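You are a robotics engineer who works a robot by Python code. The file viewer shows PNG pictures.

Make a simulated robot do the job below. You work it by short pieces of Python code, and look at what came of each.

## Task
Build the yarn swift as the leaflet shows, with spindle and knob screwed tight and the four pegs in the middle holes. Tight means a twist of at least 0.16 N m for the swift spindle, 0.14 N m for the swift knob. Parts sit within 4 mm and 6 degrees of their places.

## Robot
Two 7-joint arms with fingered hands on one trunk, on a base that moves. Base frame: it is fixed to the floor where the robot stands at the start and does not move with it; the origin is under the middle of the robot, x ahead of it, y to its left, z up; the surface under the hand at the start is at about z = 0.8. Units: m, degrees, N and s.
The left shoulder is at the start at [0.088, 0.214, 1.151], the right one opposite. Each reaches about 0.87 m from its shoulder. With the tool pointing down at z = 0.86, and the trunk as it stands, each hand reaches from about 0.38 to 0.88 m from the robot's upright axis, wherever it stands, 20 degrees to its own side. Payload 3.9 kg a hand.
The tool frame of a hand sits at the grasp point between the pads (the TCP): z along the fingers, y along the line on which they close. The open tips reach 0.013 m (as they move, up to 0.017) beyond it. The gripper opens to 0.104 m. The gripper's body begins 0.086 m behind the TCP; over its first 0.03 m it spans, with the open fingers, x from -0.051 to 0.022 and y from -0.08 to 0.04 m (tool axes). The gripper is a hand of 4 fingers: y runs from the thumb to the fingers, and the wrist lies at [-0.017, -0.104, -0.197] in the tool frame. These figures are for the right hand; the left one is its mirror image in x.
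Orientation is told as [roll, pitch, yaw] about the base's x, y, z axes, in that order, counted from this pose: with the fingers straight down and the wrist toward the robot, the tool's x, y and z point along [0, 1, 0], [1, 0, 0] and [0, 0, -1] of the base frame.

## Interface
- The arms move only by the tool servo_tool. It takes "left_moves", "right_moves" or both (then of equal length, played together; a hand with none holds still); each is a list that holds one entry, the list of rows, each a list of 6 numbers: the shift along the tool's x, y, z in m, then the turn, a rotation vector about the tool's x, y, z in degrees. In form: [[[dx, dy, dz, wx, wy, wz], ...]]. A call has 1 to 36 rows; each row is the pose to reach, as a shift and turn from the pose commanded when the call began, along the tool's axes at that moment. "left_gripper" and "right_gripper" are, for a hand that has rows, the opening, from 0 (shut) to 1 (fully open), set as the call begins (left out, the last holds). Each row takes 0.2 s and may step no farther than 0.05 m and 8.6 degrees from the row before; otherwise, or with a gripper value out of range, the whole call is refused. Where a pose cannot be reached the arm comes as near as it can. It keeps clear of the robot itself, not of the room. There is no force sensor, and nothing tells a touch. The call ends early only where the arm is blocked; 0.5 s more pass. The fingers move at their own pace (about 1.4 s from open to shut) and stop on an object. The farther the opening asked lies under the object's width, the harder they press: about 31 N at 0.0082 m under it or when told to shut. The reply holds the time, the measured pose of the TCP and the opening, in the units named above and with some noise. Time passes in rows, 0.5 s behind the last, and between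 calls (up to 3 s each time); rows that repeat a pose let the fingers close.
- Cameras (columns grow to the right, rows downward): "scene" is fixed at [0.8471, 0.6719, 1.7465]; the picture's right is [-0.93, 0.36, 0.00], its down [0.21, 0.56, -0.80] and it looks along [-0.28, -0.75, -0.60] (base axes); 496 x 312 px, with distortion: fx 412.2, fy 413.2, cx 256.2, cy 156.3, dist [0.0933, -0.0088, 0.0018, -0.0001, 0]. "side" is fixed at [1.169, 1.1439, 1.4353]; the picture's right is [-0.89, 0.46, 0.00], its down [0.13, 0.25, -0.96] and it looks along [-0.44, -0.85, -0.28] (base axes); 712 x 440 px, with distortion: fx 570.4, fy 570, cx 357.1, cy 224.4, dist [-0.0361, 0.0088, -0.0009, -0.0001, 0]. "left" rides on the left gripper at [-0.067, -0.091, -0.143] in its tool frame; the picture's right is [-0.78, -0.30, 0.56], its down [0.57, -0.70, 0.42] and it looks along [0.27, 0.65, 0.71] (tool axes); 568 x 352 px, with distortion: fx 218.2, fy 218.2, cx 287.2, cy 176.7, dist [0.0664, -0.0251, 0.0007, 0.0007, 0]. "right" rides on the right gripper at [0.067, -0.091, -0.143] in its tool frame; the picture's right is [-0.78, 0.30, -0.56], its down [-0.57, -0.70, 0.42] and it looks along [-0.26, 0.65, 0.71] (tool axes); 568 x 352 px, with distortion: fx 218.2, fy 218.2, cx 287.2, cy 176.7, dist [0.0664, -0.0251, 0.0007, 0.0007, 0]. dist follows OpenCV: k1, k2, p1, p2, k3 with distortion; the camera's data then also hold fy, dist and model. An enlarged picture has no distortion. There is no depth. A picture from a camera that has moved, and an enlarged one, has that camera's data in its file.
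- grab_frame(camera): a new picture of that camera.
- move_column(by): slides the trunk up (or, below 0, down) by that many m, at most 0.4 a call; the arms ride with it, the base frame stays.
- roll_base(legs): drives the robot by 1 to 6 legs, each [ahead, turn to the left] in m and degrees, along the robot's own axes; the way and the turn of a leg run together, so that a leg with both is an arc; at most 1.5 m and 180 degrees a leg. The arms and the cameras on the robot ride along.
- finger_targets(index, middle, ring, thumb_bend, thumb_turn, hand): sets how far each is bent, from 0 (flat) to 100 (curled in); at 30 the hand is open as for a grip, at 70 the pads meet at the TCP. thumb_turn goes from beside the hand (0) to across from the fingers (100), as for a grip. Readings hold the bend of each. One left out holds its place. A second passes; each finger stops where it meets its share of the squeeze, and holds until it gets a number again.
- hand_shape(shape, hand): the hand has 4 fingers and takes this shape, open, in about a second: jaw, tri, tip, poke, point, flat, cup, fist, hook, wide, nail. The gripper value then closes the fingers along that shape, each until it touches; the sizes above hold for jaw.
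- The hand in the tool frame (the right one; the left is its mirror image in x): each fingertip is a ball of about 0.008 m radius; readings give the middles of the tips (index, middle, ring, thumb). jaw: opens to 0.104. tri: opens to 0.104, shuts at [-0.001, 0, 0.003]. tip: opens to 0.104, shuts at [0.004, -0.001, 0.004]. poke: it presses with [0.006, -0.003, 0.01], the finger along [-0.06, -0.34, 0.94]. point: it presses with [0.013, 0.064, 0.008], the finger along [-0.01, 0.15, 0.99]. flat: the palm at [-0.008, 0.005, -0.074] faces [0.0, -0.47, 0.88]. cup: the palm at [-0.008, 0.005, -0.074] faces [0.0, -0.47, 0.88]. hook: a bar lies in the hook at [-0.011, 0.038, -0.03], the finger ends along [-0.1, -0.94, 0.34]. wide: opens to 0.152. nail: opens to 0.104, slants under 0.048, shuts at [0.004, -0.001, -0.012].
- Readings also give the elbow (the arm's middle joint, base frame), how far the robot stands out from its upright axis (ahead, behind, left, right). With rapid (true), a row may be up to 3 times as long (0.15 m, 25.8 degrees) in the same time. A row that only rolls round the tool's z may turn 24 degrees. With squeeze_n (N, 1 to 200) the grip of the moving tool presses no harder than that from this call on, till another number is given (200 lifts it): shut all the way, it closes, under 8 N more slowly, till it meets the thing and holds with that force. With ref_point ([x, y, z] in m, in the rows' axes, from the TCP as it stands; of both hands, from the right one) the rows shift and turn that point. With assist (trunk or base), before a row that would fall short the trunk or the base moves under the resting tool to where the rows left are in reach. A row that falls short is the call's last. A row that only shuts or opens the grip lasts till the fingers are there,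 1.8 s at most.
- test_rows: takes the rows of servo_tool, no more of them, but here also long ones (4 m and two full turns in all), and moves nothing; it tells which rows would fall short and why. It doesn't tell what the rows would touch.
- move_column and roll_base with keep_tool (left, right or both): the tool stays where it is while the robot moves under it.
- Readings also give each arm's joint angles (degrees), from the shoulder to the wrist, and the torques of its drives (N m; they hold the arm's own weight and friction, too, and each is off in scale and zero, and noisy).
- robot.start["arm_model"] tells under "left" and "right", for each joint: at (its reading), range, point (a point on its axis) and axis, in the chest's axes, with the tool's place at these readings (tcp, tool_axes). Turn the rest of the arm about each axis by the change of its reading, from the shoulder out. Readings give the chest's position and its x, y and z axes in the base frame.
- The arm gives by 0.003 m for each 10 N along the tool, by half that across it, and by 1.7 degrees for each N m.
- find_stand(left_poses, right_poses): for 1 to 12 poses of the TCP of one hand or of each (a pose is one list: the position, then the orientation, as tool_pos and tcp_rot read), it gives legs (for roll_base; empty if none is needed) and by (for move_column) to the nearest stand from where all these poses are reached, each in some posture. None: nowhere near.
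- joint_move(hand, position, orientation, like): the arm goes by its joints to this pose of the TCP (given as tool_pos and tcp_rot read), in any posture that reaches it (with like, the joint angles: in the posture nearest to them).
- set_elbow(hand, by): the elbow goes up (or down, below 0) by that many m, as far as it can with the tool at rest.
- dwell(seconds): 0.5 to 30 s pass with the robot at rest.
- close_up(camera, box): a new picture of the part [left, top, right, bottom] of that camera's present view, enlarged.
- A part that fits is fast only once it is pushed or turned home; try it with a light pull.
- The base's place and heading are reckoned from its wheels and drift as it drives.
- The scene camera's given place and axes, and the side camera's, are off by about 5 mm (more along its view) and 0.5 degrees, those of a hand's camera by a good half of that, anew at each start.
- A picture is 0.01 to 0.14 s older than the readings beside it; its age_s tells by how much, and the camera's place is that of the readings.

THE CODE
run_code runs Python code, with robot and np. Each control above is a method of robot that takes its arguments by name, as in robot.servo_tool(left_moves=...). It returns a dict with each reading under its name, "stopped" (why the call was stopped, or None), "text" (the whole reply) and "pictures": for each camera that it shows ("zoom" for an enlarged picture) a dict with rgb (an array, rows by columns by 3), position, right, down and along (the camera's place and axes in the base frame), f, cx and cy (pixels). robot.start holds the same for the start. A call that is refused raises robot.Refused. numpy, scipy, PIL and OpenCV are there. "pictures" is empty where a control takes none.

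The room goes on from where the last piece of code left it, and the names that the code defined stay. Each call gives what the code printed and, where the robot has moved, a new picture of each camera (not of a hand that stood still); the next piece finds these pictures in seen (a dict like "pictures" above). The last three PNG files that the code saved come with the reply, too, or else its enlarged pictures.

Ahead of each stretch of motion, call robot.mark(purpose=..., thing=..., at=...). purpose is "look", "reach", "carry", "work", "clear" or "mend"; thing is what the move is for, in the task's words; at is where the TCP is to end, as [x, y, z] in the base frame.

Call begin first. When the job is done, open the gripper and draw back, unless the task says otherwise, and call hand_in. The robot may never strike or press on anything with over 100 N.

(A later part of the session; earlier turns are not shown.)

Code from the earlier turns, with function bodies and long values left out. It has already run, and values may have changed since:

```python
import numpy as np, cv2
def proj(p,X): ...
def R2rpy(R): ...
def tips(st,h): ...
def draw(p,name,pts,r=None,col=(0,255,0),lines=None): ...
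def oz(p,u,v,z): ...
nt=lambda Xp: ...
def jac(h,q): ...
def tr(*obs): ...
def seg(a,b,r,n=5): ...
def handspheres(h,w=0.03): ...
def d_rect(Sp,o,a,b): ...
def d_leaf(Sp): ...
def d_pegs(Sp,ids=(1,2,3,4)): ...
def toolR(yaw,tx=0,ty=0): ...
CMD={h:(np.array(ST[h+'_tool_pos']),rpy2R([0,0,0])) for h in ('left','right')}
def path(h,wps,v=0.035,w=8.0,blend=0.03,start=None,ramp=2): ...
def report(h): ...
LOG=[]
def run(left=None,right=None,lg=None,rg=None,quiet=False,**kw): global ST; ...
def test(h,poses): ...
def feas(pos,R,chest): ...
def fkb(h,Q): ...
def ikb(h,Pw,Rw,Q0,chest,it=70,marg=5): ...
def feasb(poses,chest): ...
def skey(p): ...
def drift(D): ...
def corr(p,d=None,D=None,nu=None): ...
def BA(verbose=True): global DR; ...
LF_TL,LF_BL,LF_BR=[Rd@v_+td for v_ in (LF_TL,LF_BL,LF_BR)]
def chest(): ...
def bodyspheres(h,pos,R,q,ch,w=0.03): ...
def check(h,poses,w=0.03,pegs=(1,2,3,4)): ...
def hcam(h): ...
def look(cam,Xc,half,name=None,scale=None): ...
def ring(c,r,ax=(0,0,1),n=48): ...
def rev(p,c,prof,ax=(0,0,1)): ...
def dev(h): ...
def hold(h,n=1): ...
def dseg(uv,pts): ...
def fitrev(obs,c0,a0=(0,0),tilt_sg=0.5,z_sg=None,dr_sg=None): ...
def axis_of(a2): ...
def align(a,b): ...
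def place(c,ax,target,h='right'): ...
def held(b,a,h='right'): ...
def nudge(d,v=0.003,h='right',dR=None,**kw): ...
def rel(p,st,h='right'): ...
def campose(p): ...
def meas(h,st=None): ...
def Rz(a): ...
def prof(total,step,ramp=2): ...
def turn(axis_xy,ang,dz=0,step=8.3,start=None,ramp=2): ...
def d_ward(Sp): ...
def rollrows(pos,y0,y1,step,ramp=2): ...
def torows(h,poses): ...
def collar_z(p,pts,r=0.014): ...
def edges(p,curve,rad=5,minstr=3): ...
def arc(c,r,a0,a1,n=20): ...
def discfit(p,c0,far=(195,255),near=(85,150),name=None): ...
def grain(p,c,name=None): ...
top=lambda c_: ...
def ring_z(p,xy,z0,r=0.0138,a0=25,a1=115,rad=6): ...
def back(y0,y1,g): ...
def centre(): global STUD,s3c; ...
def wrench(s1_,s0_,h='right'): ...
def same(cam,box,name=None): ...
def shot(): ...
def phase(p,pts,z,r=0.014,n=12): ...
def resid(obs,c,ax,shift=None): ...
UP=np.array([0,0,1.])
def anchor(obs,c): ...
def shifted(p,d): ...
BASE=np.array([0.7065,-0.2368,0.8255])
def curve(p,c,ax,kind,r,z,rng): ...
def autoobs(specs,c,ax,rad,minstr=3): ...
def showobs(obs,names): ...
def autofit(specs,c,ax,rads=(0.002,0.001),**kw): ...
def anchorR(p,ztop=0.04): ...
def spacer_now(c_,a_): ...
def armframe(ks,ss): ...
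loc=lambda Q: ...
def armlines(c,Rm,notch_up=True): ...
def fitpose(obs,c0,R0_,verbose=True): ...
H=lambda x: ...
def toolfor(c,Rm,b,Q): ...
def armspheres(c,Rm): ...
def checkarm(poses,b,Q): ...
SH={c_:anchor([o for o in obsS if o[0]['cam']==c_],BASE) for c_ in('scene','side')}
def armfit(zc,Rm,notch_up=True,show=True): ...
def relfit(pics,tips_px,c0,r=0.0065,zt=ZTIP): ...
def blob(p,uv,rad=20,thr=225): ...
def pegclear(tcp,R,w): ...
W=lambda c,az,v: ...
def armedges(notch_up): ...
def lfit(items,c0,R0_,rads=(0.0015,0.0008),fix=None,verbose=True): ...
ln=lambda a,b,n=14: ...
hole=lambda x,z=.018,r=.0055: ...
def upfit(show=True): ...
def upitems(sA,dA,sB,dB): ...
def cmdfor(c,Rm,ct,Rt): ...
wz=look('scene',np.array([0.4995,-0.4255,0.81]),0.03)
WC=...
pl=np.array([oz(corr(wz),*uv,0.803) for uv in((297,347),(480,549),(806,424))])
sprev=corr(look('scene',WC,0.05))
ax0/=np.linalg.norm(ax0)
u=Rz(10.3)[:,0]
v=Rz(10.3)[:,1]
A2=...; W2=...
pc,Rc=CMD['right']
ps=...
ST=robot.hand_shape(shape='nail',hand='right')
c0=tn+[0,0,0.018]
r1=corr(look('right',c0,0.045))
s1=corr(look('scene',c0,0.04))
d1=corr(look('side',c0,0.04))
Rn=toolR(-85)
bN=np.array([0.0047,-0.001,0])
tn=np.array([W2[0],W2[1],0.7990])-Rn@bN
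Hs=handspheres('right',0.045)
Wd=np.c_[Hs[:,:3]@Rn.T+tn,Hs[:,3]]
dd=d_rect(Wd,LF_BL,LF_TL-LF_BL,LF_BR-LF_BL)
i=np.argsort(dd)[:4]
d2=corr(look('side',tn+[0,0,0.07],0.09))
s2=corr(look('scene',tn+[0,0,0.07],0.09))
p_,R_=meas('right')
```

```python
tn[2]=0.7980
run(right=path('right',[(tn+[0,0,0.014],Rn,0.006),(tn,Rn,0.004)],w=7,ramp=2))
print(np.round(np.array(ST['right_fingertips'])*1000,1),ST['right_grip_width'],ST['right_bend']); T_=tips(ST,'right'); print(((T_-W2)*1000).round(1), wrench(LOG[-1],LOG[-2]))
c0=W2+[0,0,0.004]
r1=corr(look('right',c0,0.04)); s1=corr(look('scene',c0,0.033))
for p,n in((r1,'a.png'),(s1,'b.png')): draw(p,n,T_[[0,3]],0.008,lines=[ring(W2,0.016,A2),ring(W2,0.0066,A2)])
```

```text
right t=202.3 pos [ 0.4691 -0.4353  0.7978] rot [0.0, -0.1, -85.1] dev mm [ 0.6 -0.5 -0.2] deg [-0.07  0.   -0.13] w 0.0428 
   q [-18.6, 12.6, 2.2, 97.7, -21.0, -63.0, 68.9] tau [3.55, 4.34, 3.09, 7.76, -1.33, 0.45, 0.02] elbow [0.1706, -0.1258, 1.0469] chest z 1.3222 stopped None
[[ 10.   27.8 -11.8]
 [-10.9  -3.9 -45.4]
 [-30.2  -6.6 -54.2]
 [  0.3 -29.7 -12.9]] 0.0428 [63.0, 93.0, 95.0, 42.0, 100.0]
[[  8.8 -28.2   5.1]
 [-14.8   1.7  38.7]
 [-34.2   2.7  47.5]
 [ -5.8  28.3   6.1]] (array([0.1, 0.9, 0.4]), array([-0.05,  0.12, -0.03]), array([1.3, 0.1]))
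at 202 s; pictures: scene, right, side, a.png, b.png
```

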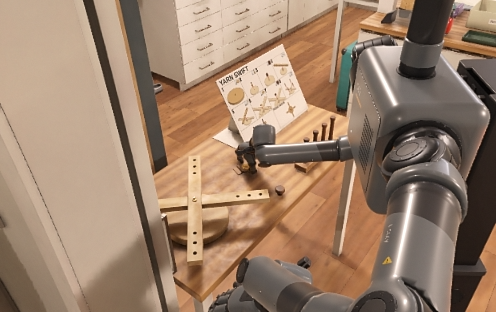

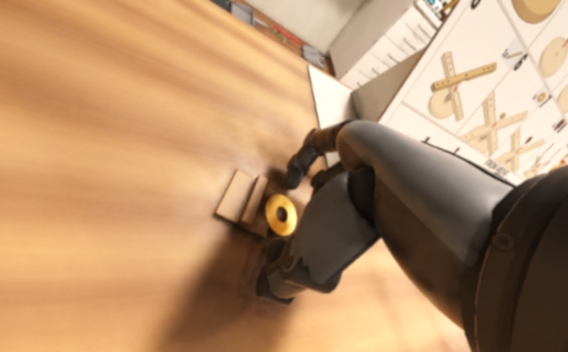

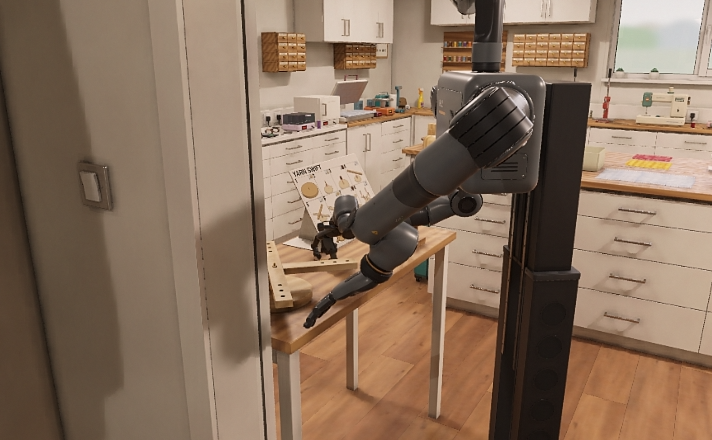

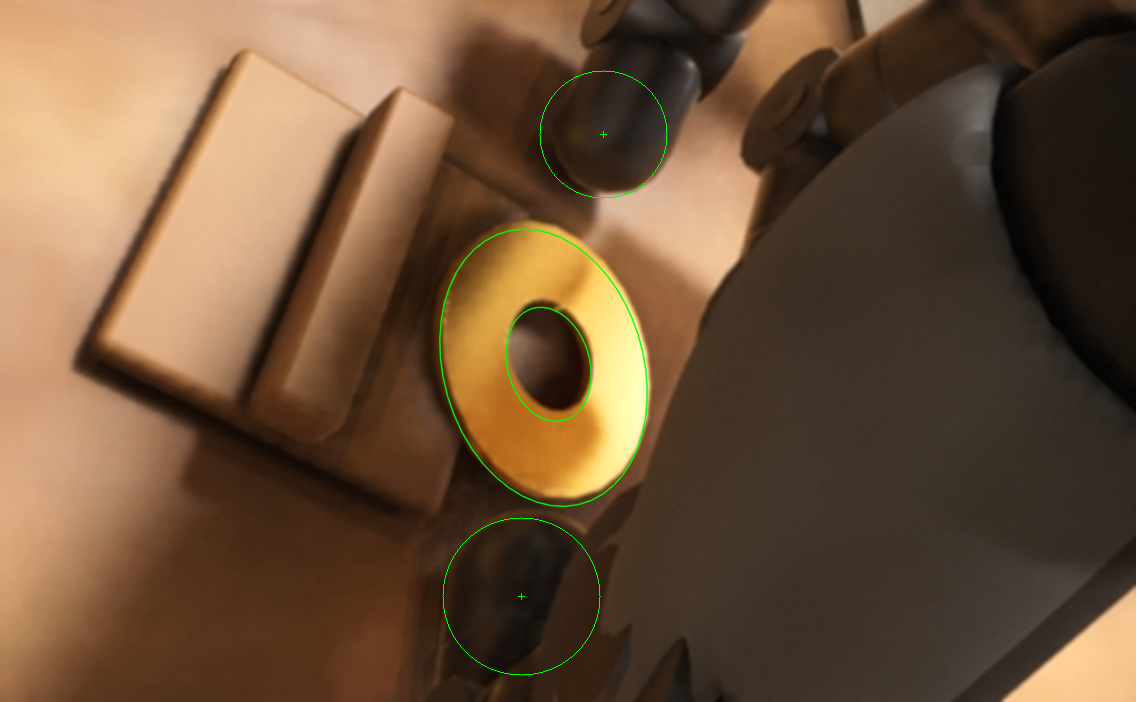

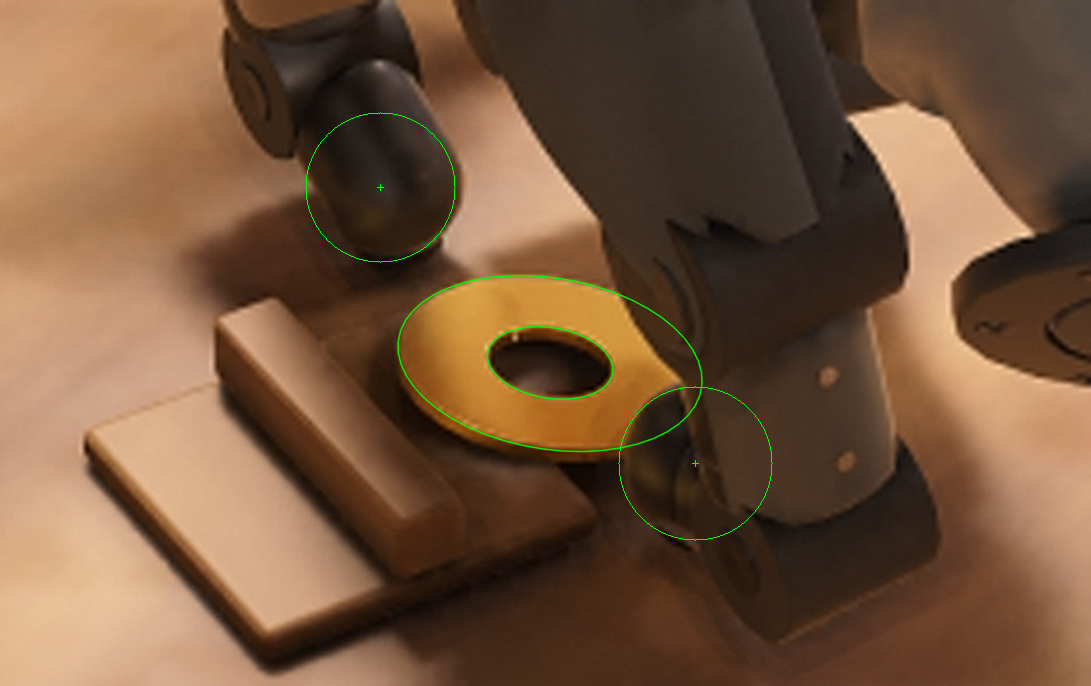

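```python
pc,Rc=CMD['right']
run(right=[(pc+[-0.0006,0,-0.0003],Rc)],rg=0,squeeze_n=5)
print(np.round(np.array(ST['right_fingertips'])*1000,1),ST['right_grip_width'],ST['right_bend']); T_=tips(ST,'right'); print(((T_-W2)*1000).round(1), wrench(LOG[-1],LOG[-2]))
r1=corr(look('right',c0,0.04)); s1=corr(look('scene',c0,0.033))
for p,n in((r1,'a.png'),(s1,'b.png')): draw(p,n,T_[[0,3]],lines=[ring(W2,0.016,A2)])
```

```text
right t=203.8 pos [ 0.468  -0.435   0.7987] rot [0.0, -0.1, -85.1] dev mm [ 0.1 -0.2  1. ] deg [-0.02  0.02 -0.06] w 0.0245 
   q [-18.8, 12.6, 2.3, 97.8, -20.9, -62.9, 68.8] tau [2.99, 4.16, 2.83, 7.25, -1.08, 0.32, -0.02] elbow [0.17, -0.1263, 1.048] chest z 1.3223 stopped None
[[  9.5  18.2 -11.6]
 [-11.3  -3.  -49.4]
 [-30.3  -7.3 -56.6]
 [  1.2 -22.8 -13.5]] 0.0245 [72.0, 95.0, 97.0, 50.0, 100.0]
[[  5.8 -18.7   6.2]
 [-16.7   0.7  44. ]
 [-36.    3.4  51.2]
 [ -5.9  21.5   8.1]] (array([-0.3,  0.4, -1.2]), array([ 0.03, -0.01,  0.02]), array([1.3, 0.1]))
at 204 s; pictures: scene, right, side, a.png, b.png
```

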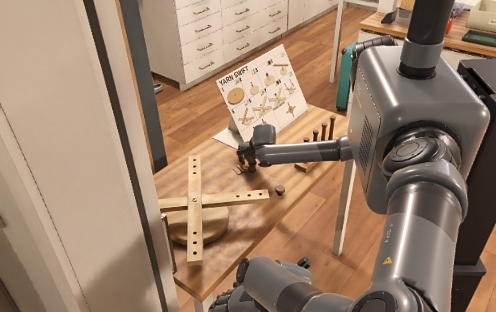

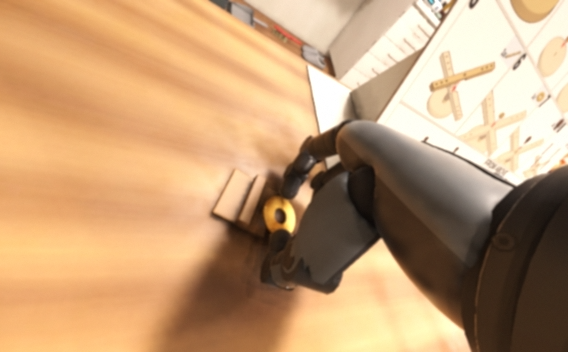

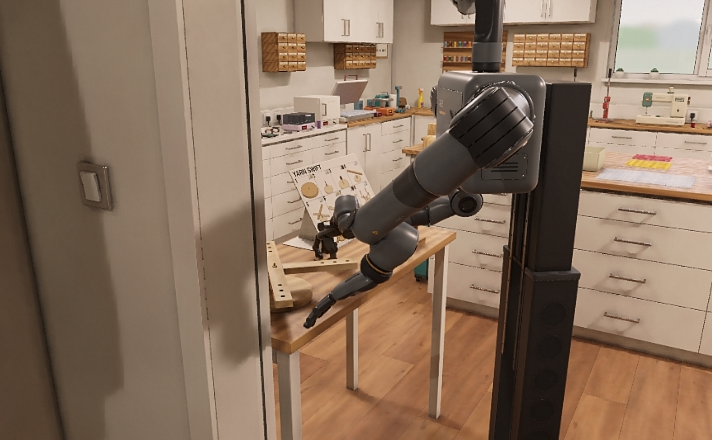

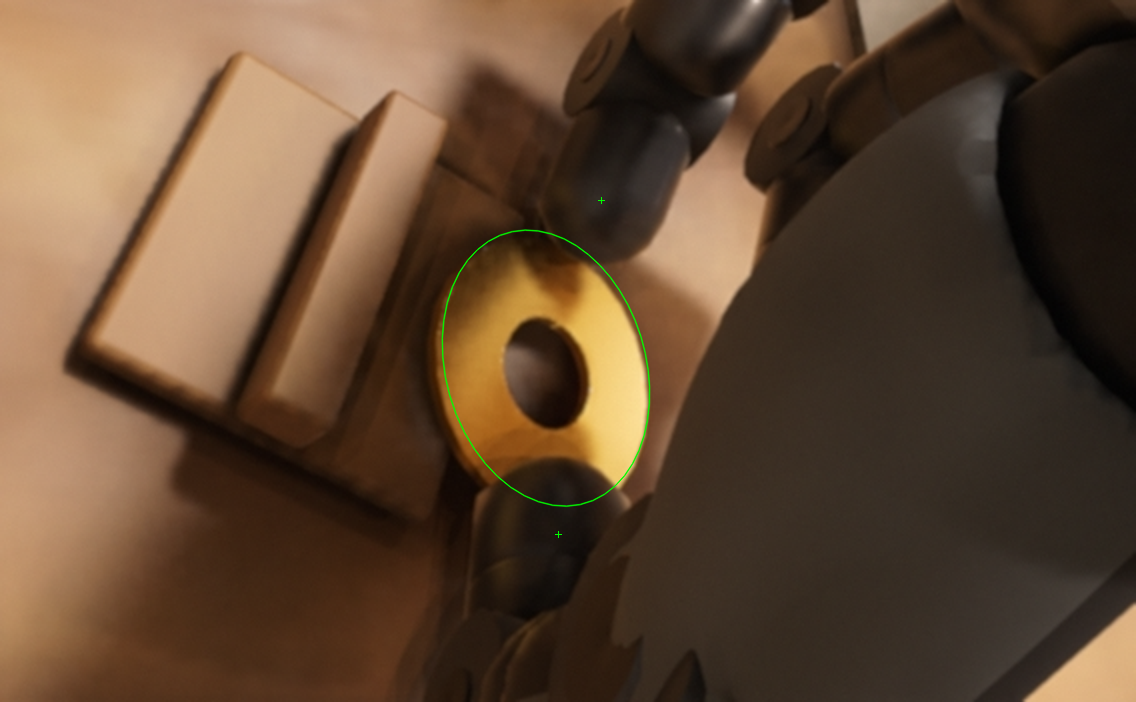

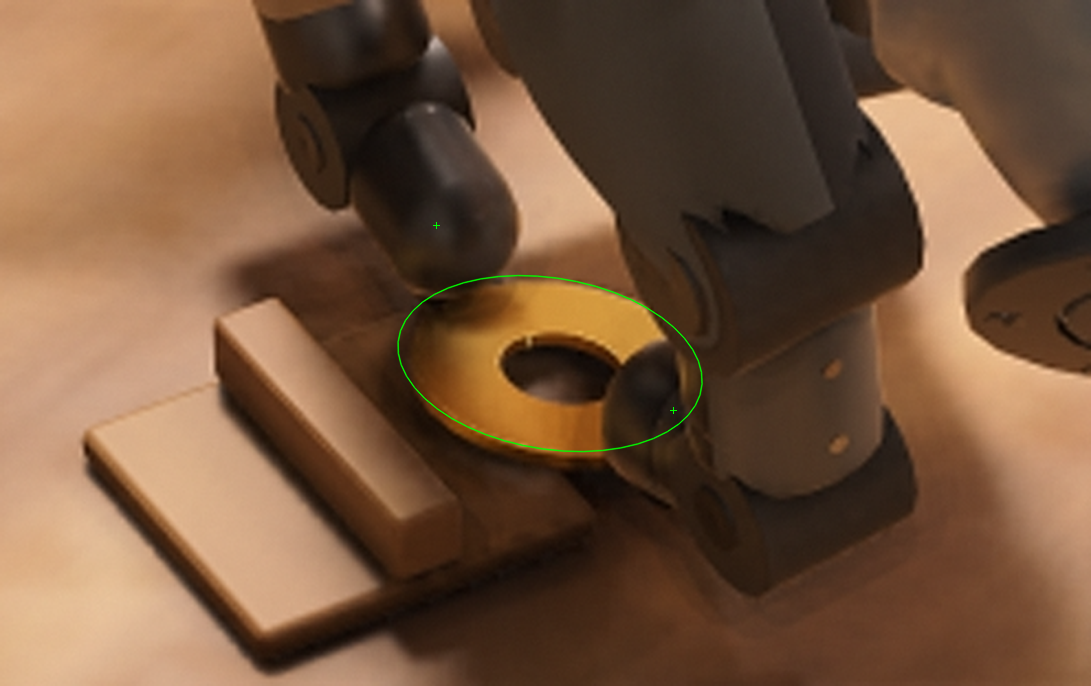

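```python
pc,Rc=CMD['right']
run(right=[(pc+[0,0,z],Rc) for z in(0.003,0.008,0.016,0.022,0.024)])
print(np.round(np.array(ST['right_fingertips'])*1000,1),ST['right_grip_width'],ST['right_bend']); T_=tips(ST,'right')
c0=W2+[0,0,0.024]
r1=corr(look('right',c0,0.04)); s1=corr(look('scene',c0,0.033)); d1=corr(look('side',c0,0.033))
for p,n in((r1,'a.png'),(s1,'b.png'),(d1,'c.png')): draw(p,n,T_[[0,3]])
```

```text
right t=205.1 pos [ 0.4679 -0.4347  0.8219] rot [0.0, -0.1, -85.1] dev mm [0.  0.2 0.2] deg [-0.09 -0.01 -0.07] w 0.0239 
   q [-19.3, 12.7, 2.9, 102.4, -19.8, -66.5, 66.6] tau [4.3, 4.21, 2.92, 7.78, -1.32, 0.35, 0.06] elbow [0.1685, -0.1214, 1.0456] chest z 1.3222 stopped None
[[  8.8  19.2 -11.2]
 [-10.5  -2.3 -55.1]
 [-30.   -5.7 -61.9]
 [ -0.5 -23.  -13. ]] 0.0239 [71.0, 99.0, 100.0, 50.0, 100.0]
at 205 s; pictures: scene, right, side, a.png, b.png, c.png
```

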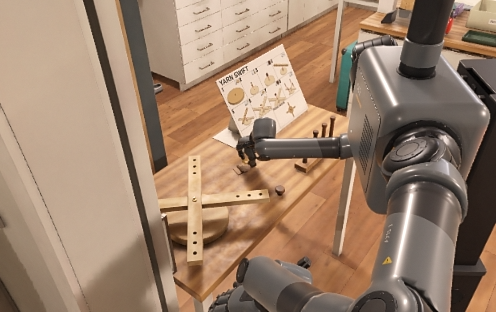

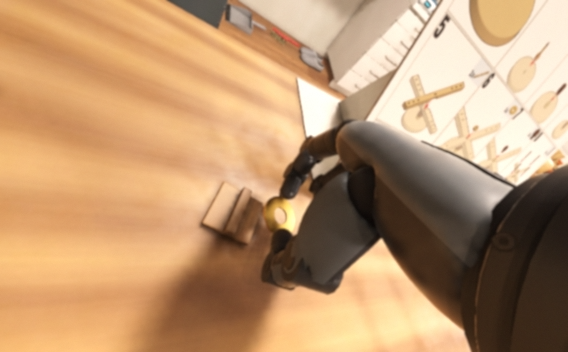

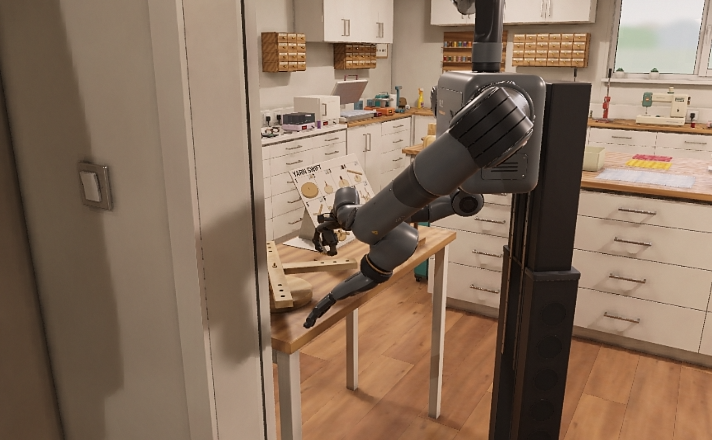

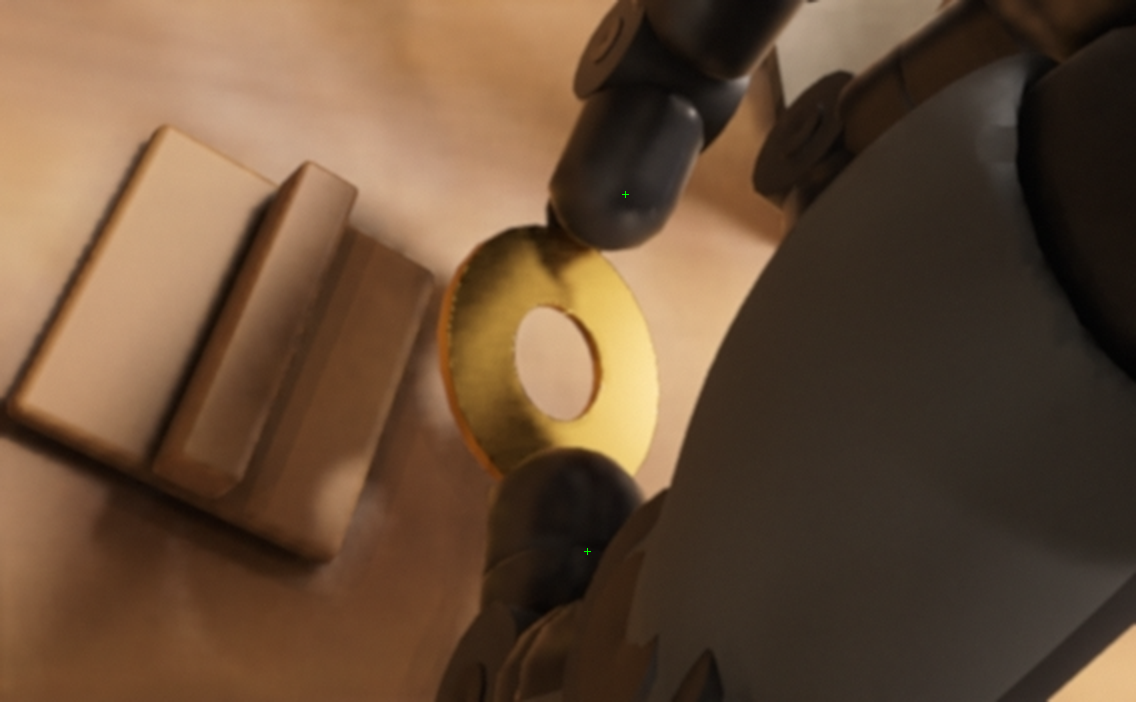

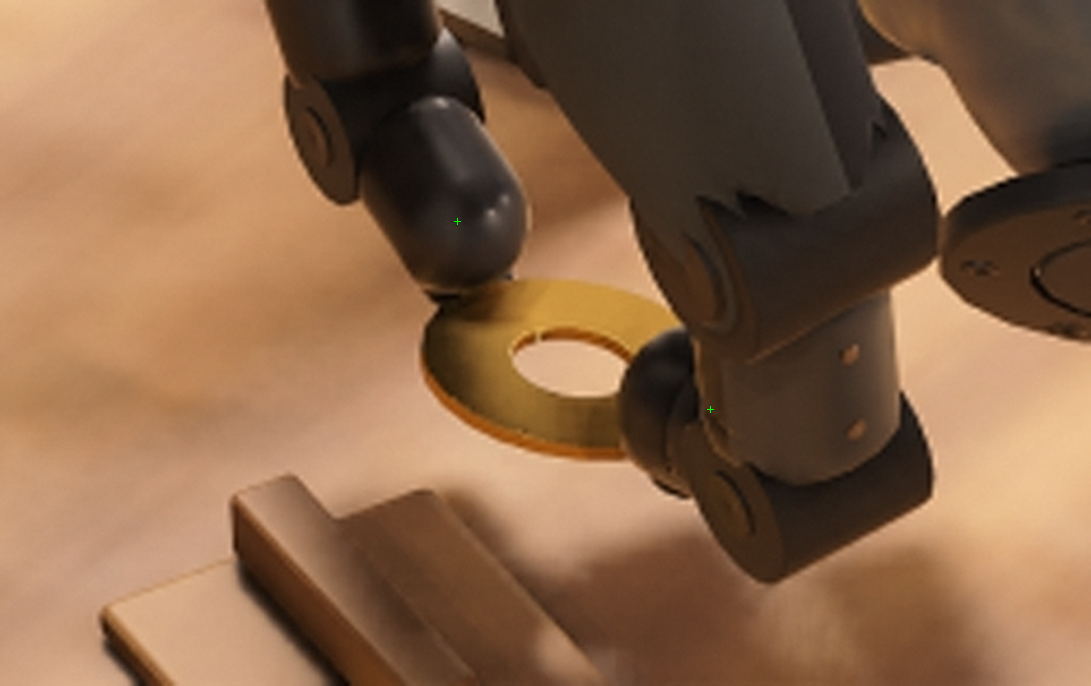

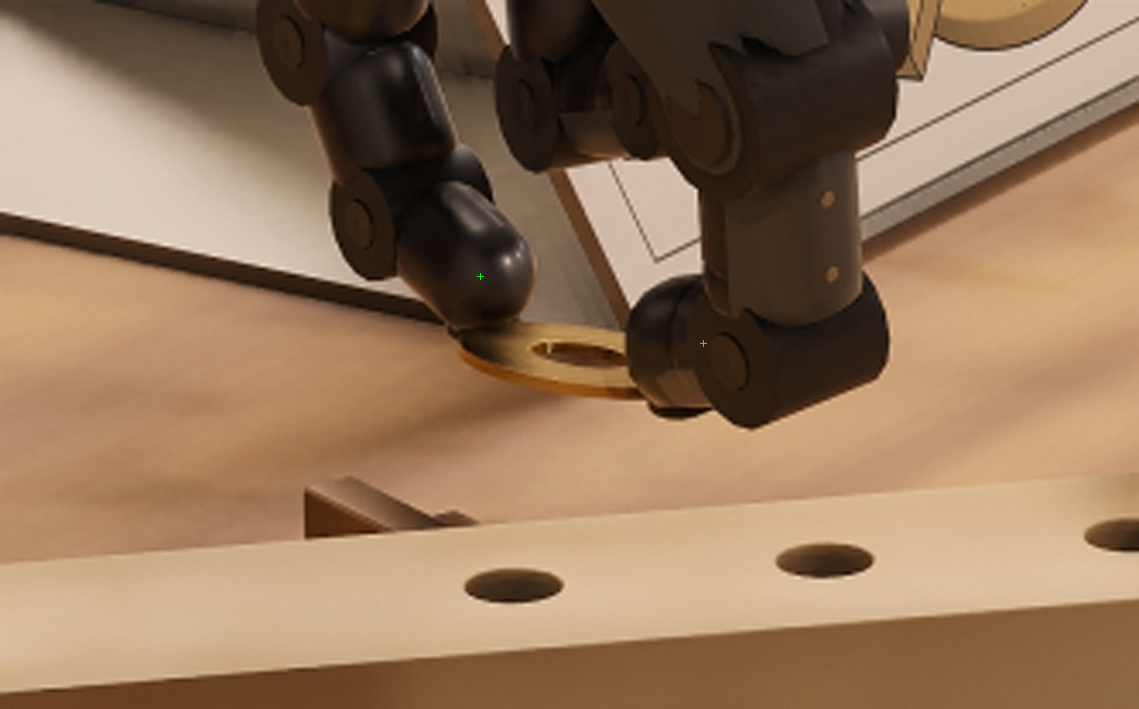

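```python
cc,_=tr((s1,574,362),(d1,580,352),(r1,557,363)); print(cc,_)
Wc,Wa,ob=autofit([(s1,'ring',0.0066,0,(0,360)),(s1,'ring',0.0159,0,(0,360)),(d1,'ring',0.0066,0,(0,360)),(r1,'ring',0.0066,0,(0,360)),(r1,'ring',0.0159,0,(0,360))],np.array(cc),A2,rads=(0.001,0.0006),tilt_sg=0.05,dr_sg=0.0002)
p_,R_=meas('right'); bW=R_.T@(Wc-p_); aW=R_.T@Wa; print(bW,aW)
for p,n in((r1,'a.png'),(s1,'b.png'),(d1,'c.png')): draw(p,n,None,lines=[ring(Wc,0.016,Wa),ring(Wc,0.0066,Wa)])
```

```text
[ 0.4733 -0.4309  0.8292] [0.0008, 0.0001, 0.0009]
fit [ 0.4734 -0.431   0.8289] axis [-0.1491  0.0017  0.9888] tilt 8.6 dr -0.49 rms 2.38 sd mm [0.08 0.14 0.11] deg [0.4 0.5]
fit [ 0.4733 -0.431   0.8289] axis [-0.1478 -0.0031  0.989 ] tilt 8.5 dr -0.15 rms 1.40 sd mm [0.09 0.17 0.13] deg [0.5 0.5]
[ 0.0057 -0.0032 -0.007 ] [-0.1475 -0.0081 -0.989 ]
at 205 s; pictures: a.png, b.png, c.png
```

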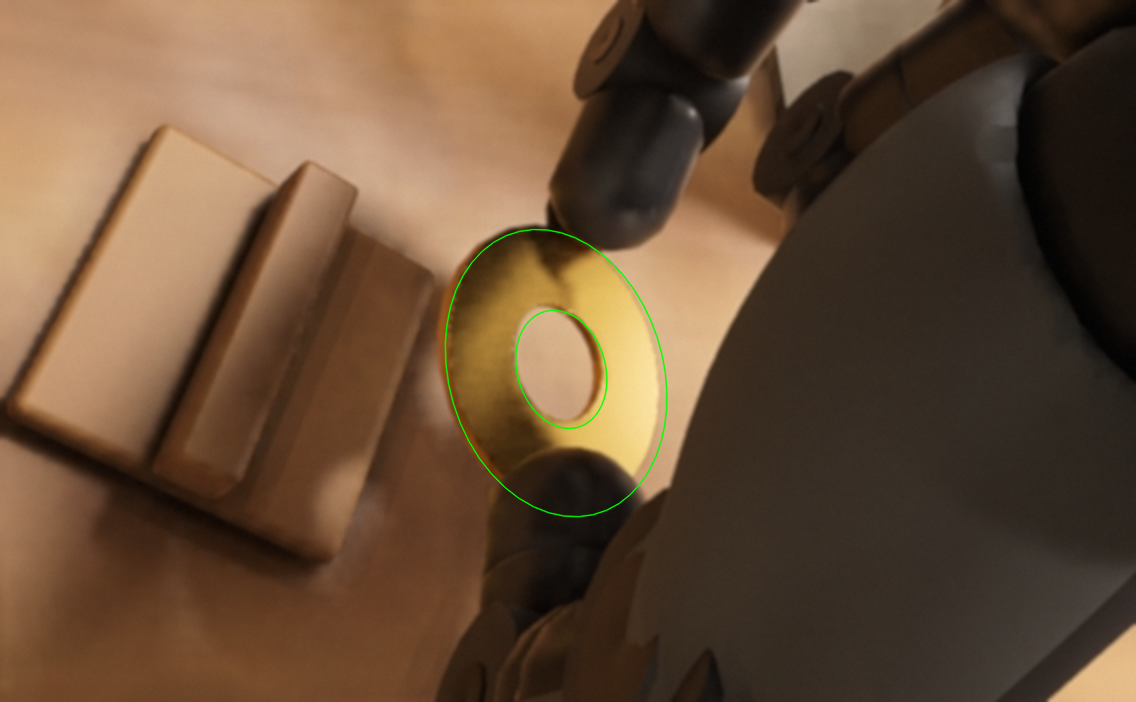

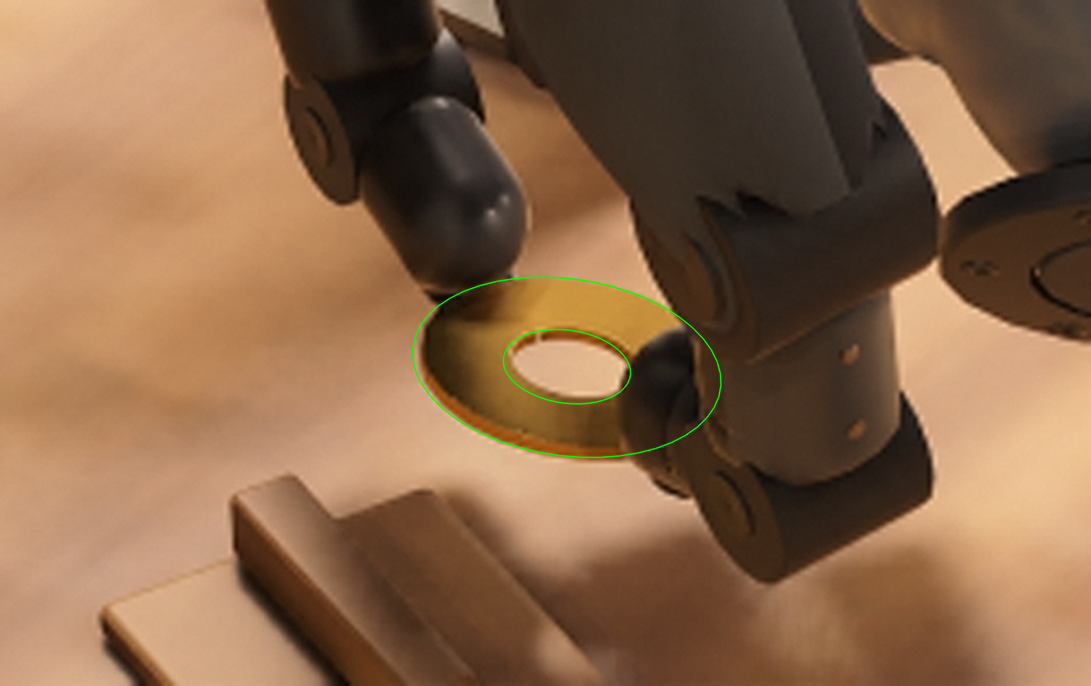

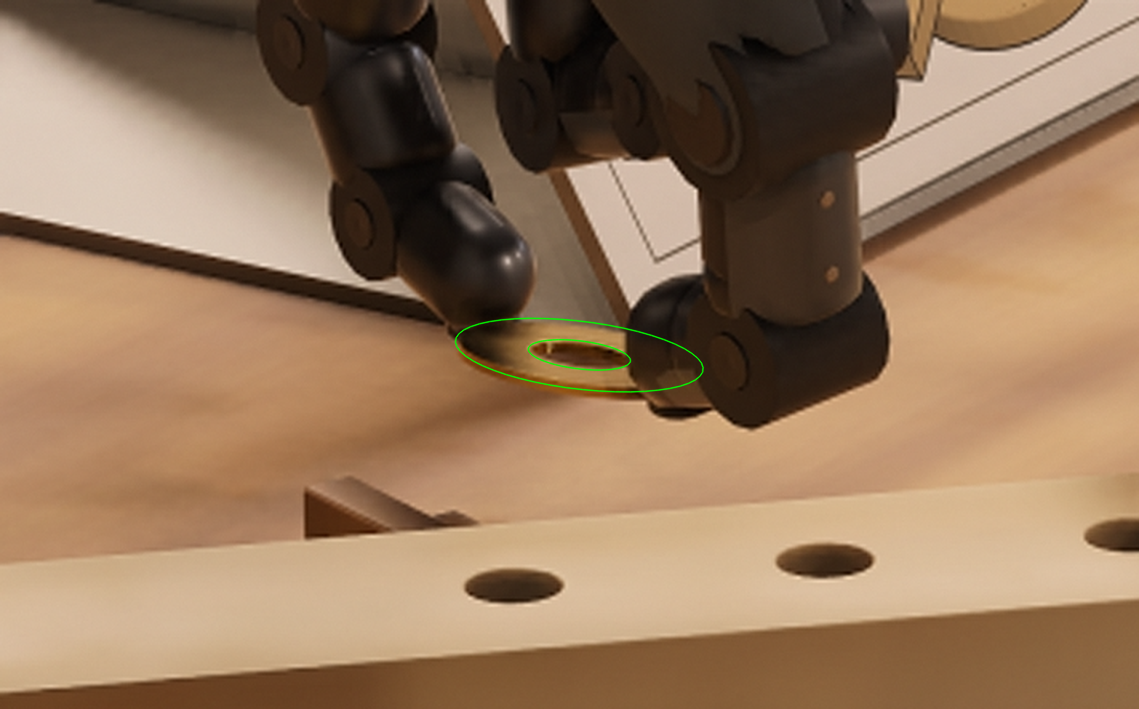

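```python
bW=np.array([0.0052,-0.0028,-0.0068]); pc,Rc=CMD['right']
R0n=toolR(-68); Re=align(R0n@(aW*0.75+np.array([0,0,-0.25])),UP)@R0n; print(R2rpy(Re))
pe=np.array([BASE[0],BASE[1],0.9095])-Re@bW
ps=path('right',[(pc+[0.01,0.01,0.06],Rc,0.02),(np.array([0.545,-0.37,0.922]),toolR(-80),0.03),(pe+[-0.015,-0.012,0.024],Re,0.03),(pe+[0,0,0.01],Re,0.014),(pe,Re,0.007)],ramp=3)
check('right',ps)
robot.mark(purpose='carry',thing='washer',at=[float(x) for x in pe-[0,0,0.015]])
run(right=ps)
print(np.round(np.array(ST['right_fingertips'])*1000,1),ST['right_grip_width'])
p_,R_=meas('right'); c0=p_+R_@bW; a0=R_@aW; print('kin',((c0-BASE)*1000).round(1))
r1=corr(look('right',c0,0.035)); s1=shifted(look('scene',c0,0.03),SH['scene']); d1=shifted(look('side',c0,0.03),SH['side'])
for p,n in((r1,'a.png'),(s1,'b.png'),(d1,'c.png')): draw(p,n,None,lines=[ring(c0,0.016,a0),ring(c0,0.0065,a0)]+rev(p,BASE,[(0.003,0.0655,0.0755)]))
```

```text
[ -6.3652   0.3504 -68.0195]
rows 19 min clearance leaflet/pegs/wardrobe [0.032 0.1   0.125] at rows [ 0  0 17] ik err 0.0 q end [  9.   2. -22.  92. -31. -91.  66.]
right t=209.3 pos [ 0.7041 -0.2412  0.9022] rot [-6.4, 0.5, -68.4] dev mm [ 2.1  0.4 -1.1] deg [ 0.09  0.03 -0.37] w 0.0239 
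   q [12.3, 11.9, -30.7, 93.5, -20.7, -95.9, 74.9] tau [11.29, -1.12, 3.07, 7.19, -1.52, 0.23, 0.11] elbow [0.3286, -0.1648, 1.0511] chest z 1.3228 stopped None
[[  8.8  19.2 -11.2]
 [-10.5  -2.3 -55.1]
 [-30.   -5.7 -61.9]
 [ -0.5 -23.  -13. ]] 0.0239
kin [ 2.1  0.3 82.9]
at 209 s; pictures: scene, right, side, a.png, b.png, c.png
```

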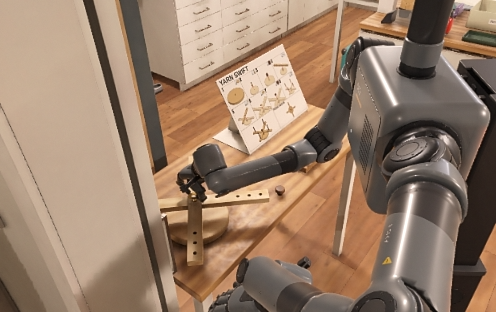

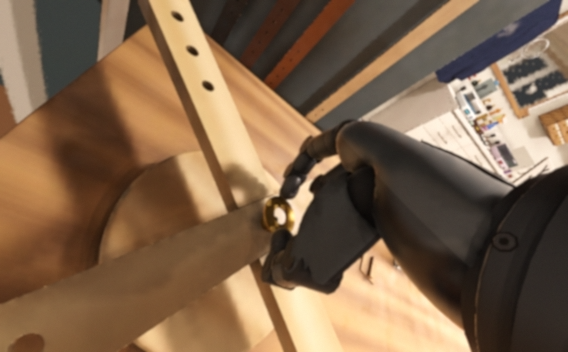

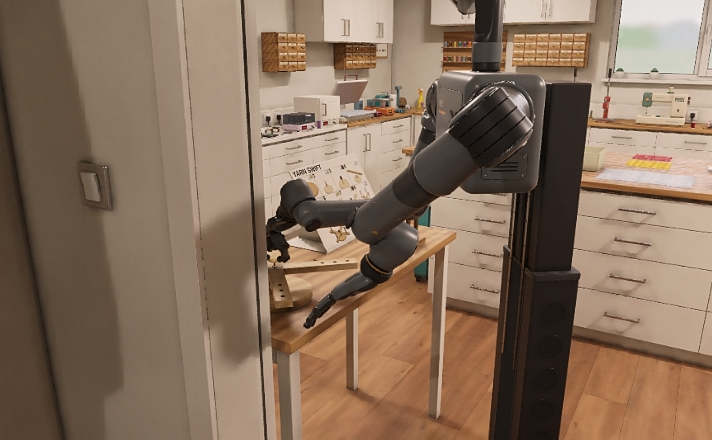

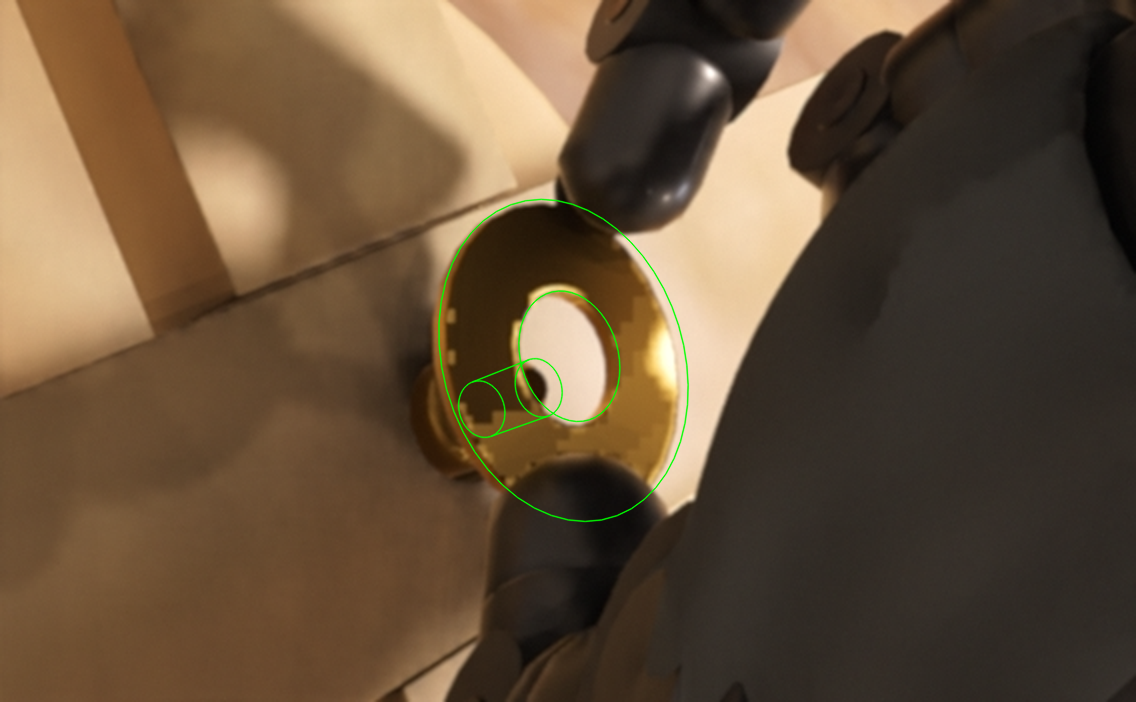

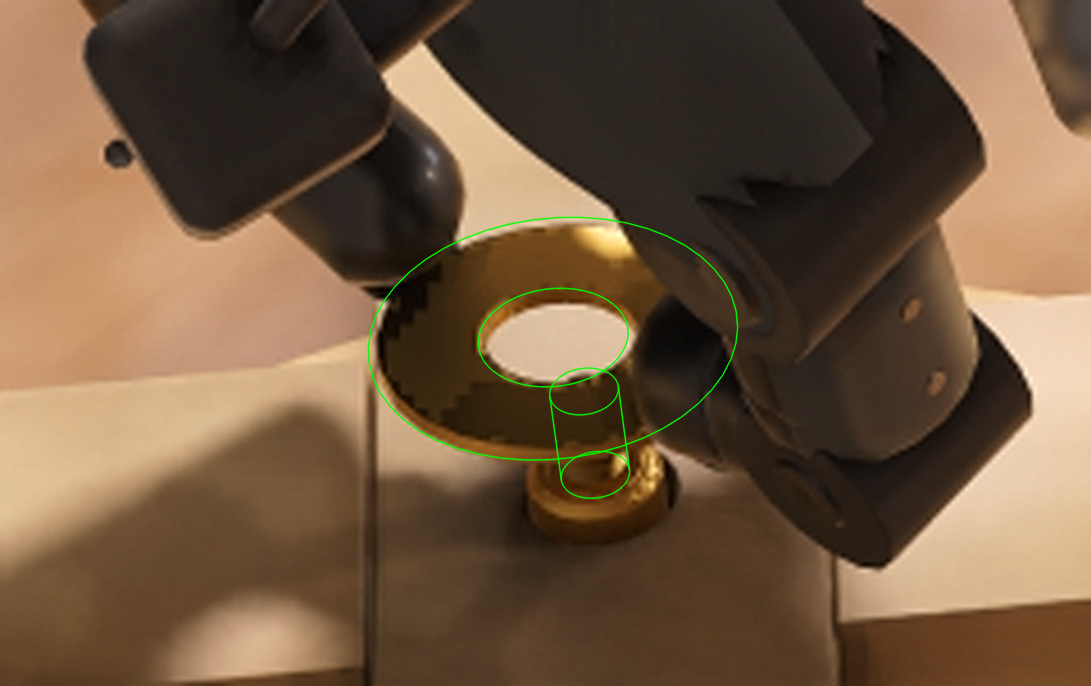

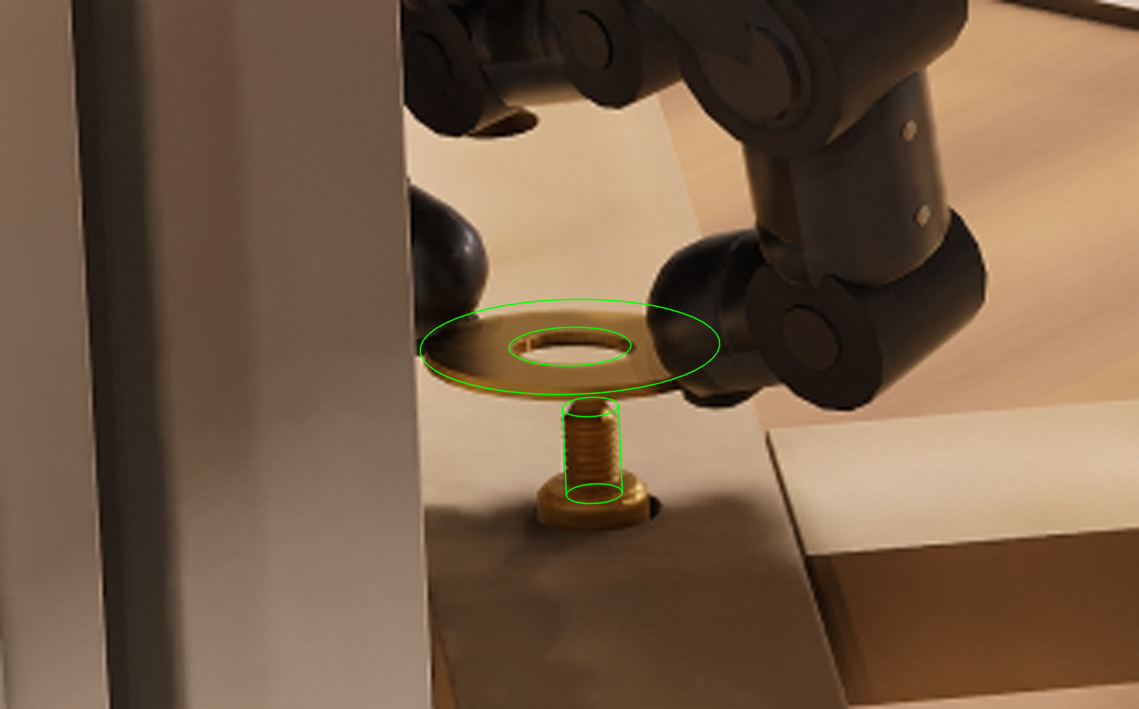

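```python
def washfit(c0,a0):
    r1=corr(look('right',c0,0.035)); s1=shifted(look('scene',c0,0.03),SH['scene']); d1=shifted(look('side',c0,0.03),SH['side'])
    c,a,ob=autofit([(s1,'ring',0.0066,0,(0,360)),(s1,'ring',0.0158,0,(0,360)),(d1,'ring',0.0066,0,(0,360)),(d1,'ring',0.0158,0,(0,360))],c0,a0,rads=(0.0012,0.0007),tilt_sg=0.05,dr_sg=0.0002)
    print('washer - axis',((c-BASE)*1000).round(2),c[2].round(4)); return c,a,(r1,s1,d1)
pc,Rc=CMD['right']
run(right=path('right',[(pc+[-0.0012,-0.0003,-0.004],Rc,0.003),(pc+[-0.0012,-0.0003,-0.0135],Rc,0.003)],ramp=1))
p_,R_=meas('right'); c0=p_+R_@bW+[-0.0004,0,-0.0005]
c,a,pics=washfit(c0,R_@aW)
for p,n in zip(pics,('a.png','b.png','c.png')): draw(p,n,None,lines=[ring(c,0.016,a),ring(c,0.0065,a)]+rev(p,BASE,[(0.003,0.0655,0.0755)]))
```

```text
right t=210.8 pos [ 0.7023 -0.2422  0.8906] rot [-6.4, 0.5, -68.4] dev mm [ 1.5 -0.3  0.8] deg [ 0.1   0.04 -0.34] w 0.0239 
   q [12.0, 12.6, -31.6, 92.4, -20.2, -94.4, 76.4] tau [10.15, -0.64, 2.94, 7.54, -1.5, 0.23, -0.01] elbow [0.3262, -0.1677, 1.0474] chest z 1.3221 stopped None
fit [ 0.7065 -0.2367  0.8962] axis [-0.0318 -0.014   0.9994] tilt 2.0 dr 0.13 rms 3.54 sd mm [0.08 0.27 0.19] deg [0.5 0.5]
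fit [ 0.7068 -0.2369  0.8962] axis [-0.0159 -0.0248  0.9996] tilt 1.7 dr 0.03 rms 2.22 sd mm [0.07 0.2  0.15] deg [0.5 0.4]
washer - axis [ 0.28 -0.06 70.66] 0.8962
at 211 s; pictures: scene, right, side, a.png, b.png, c.png
```

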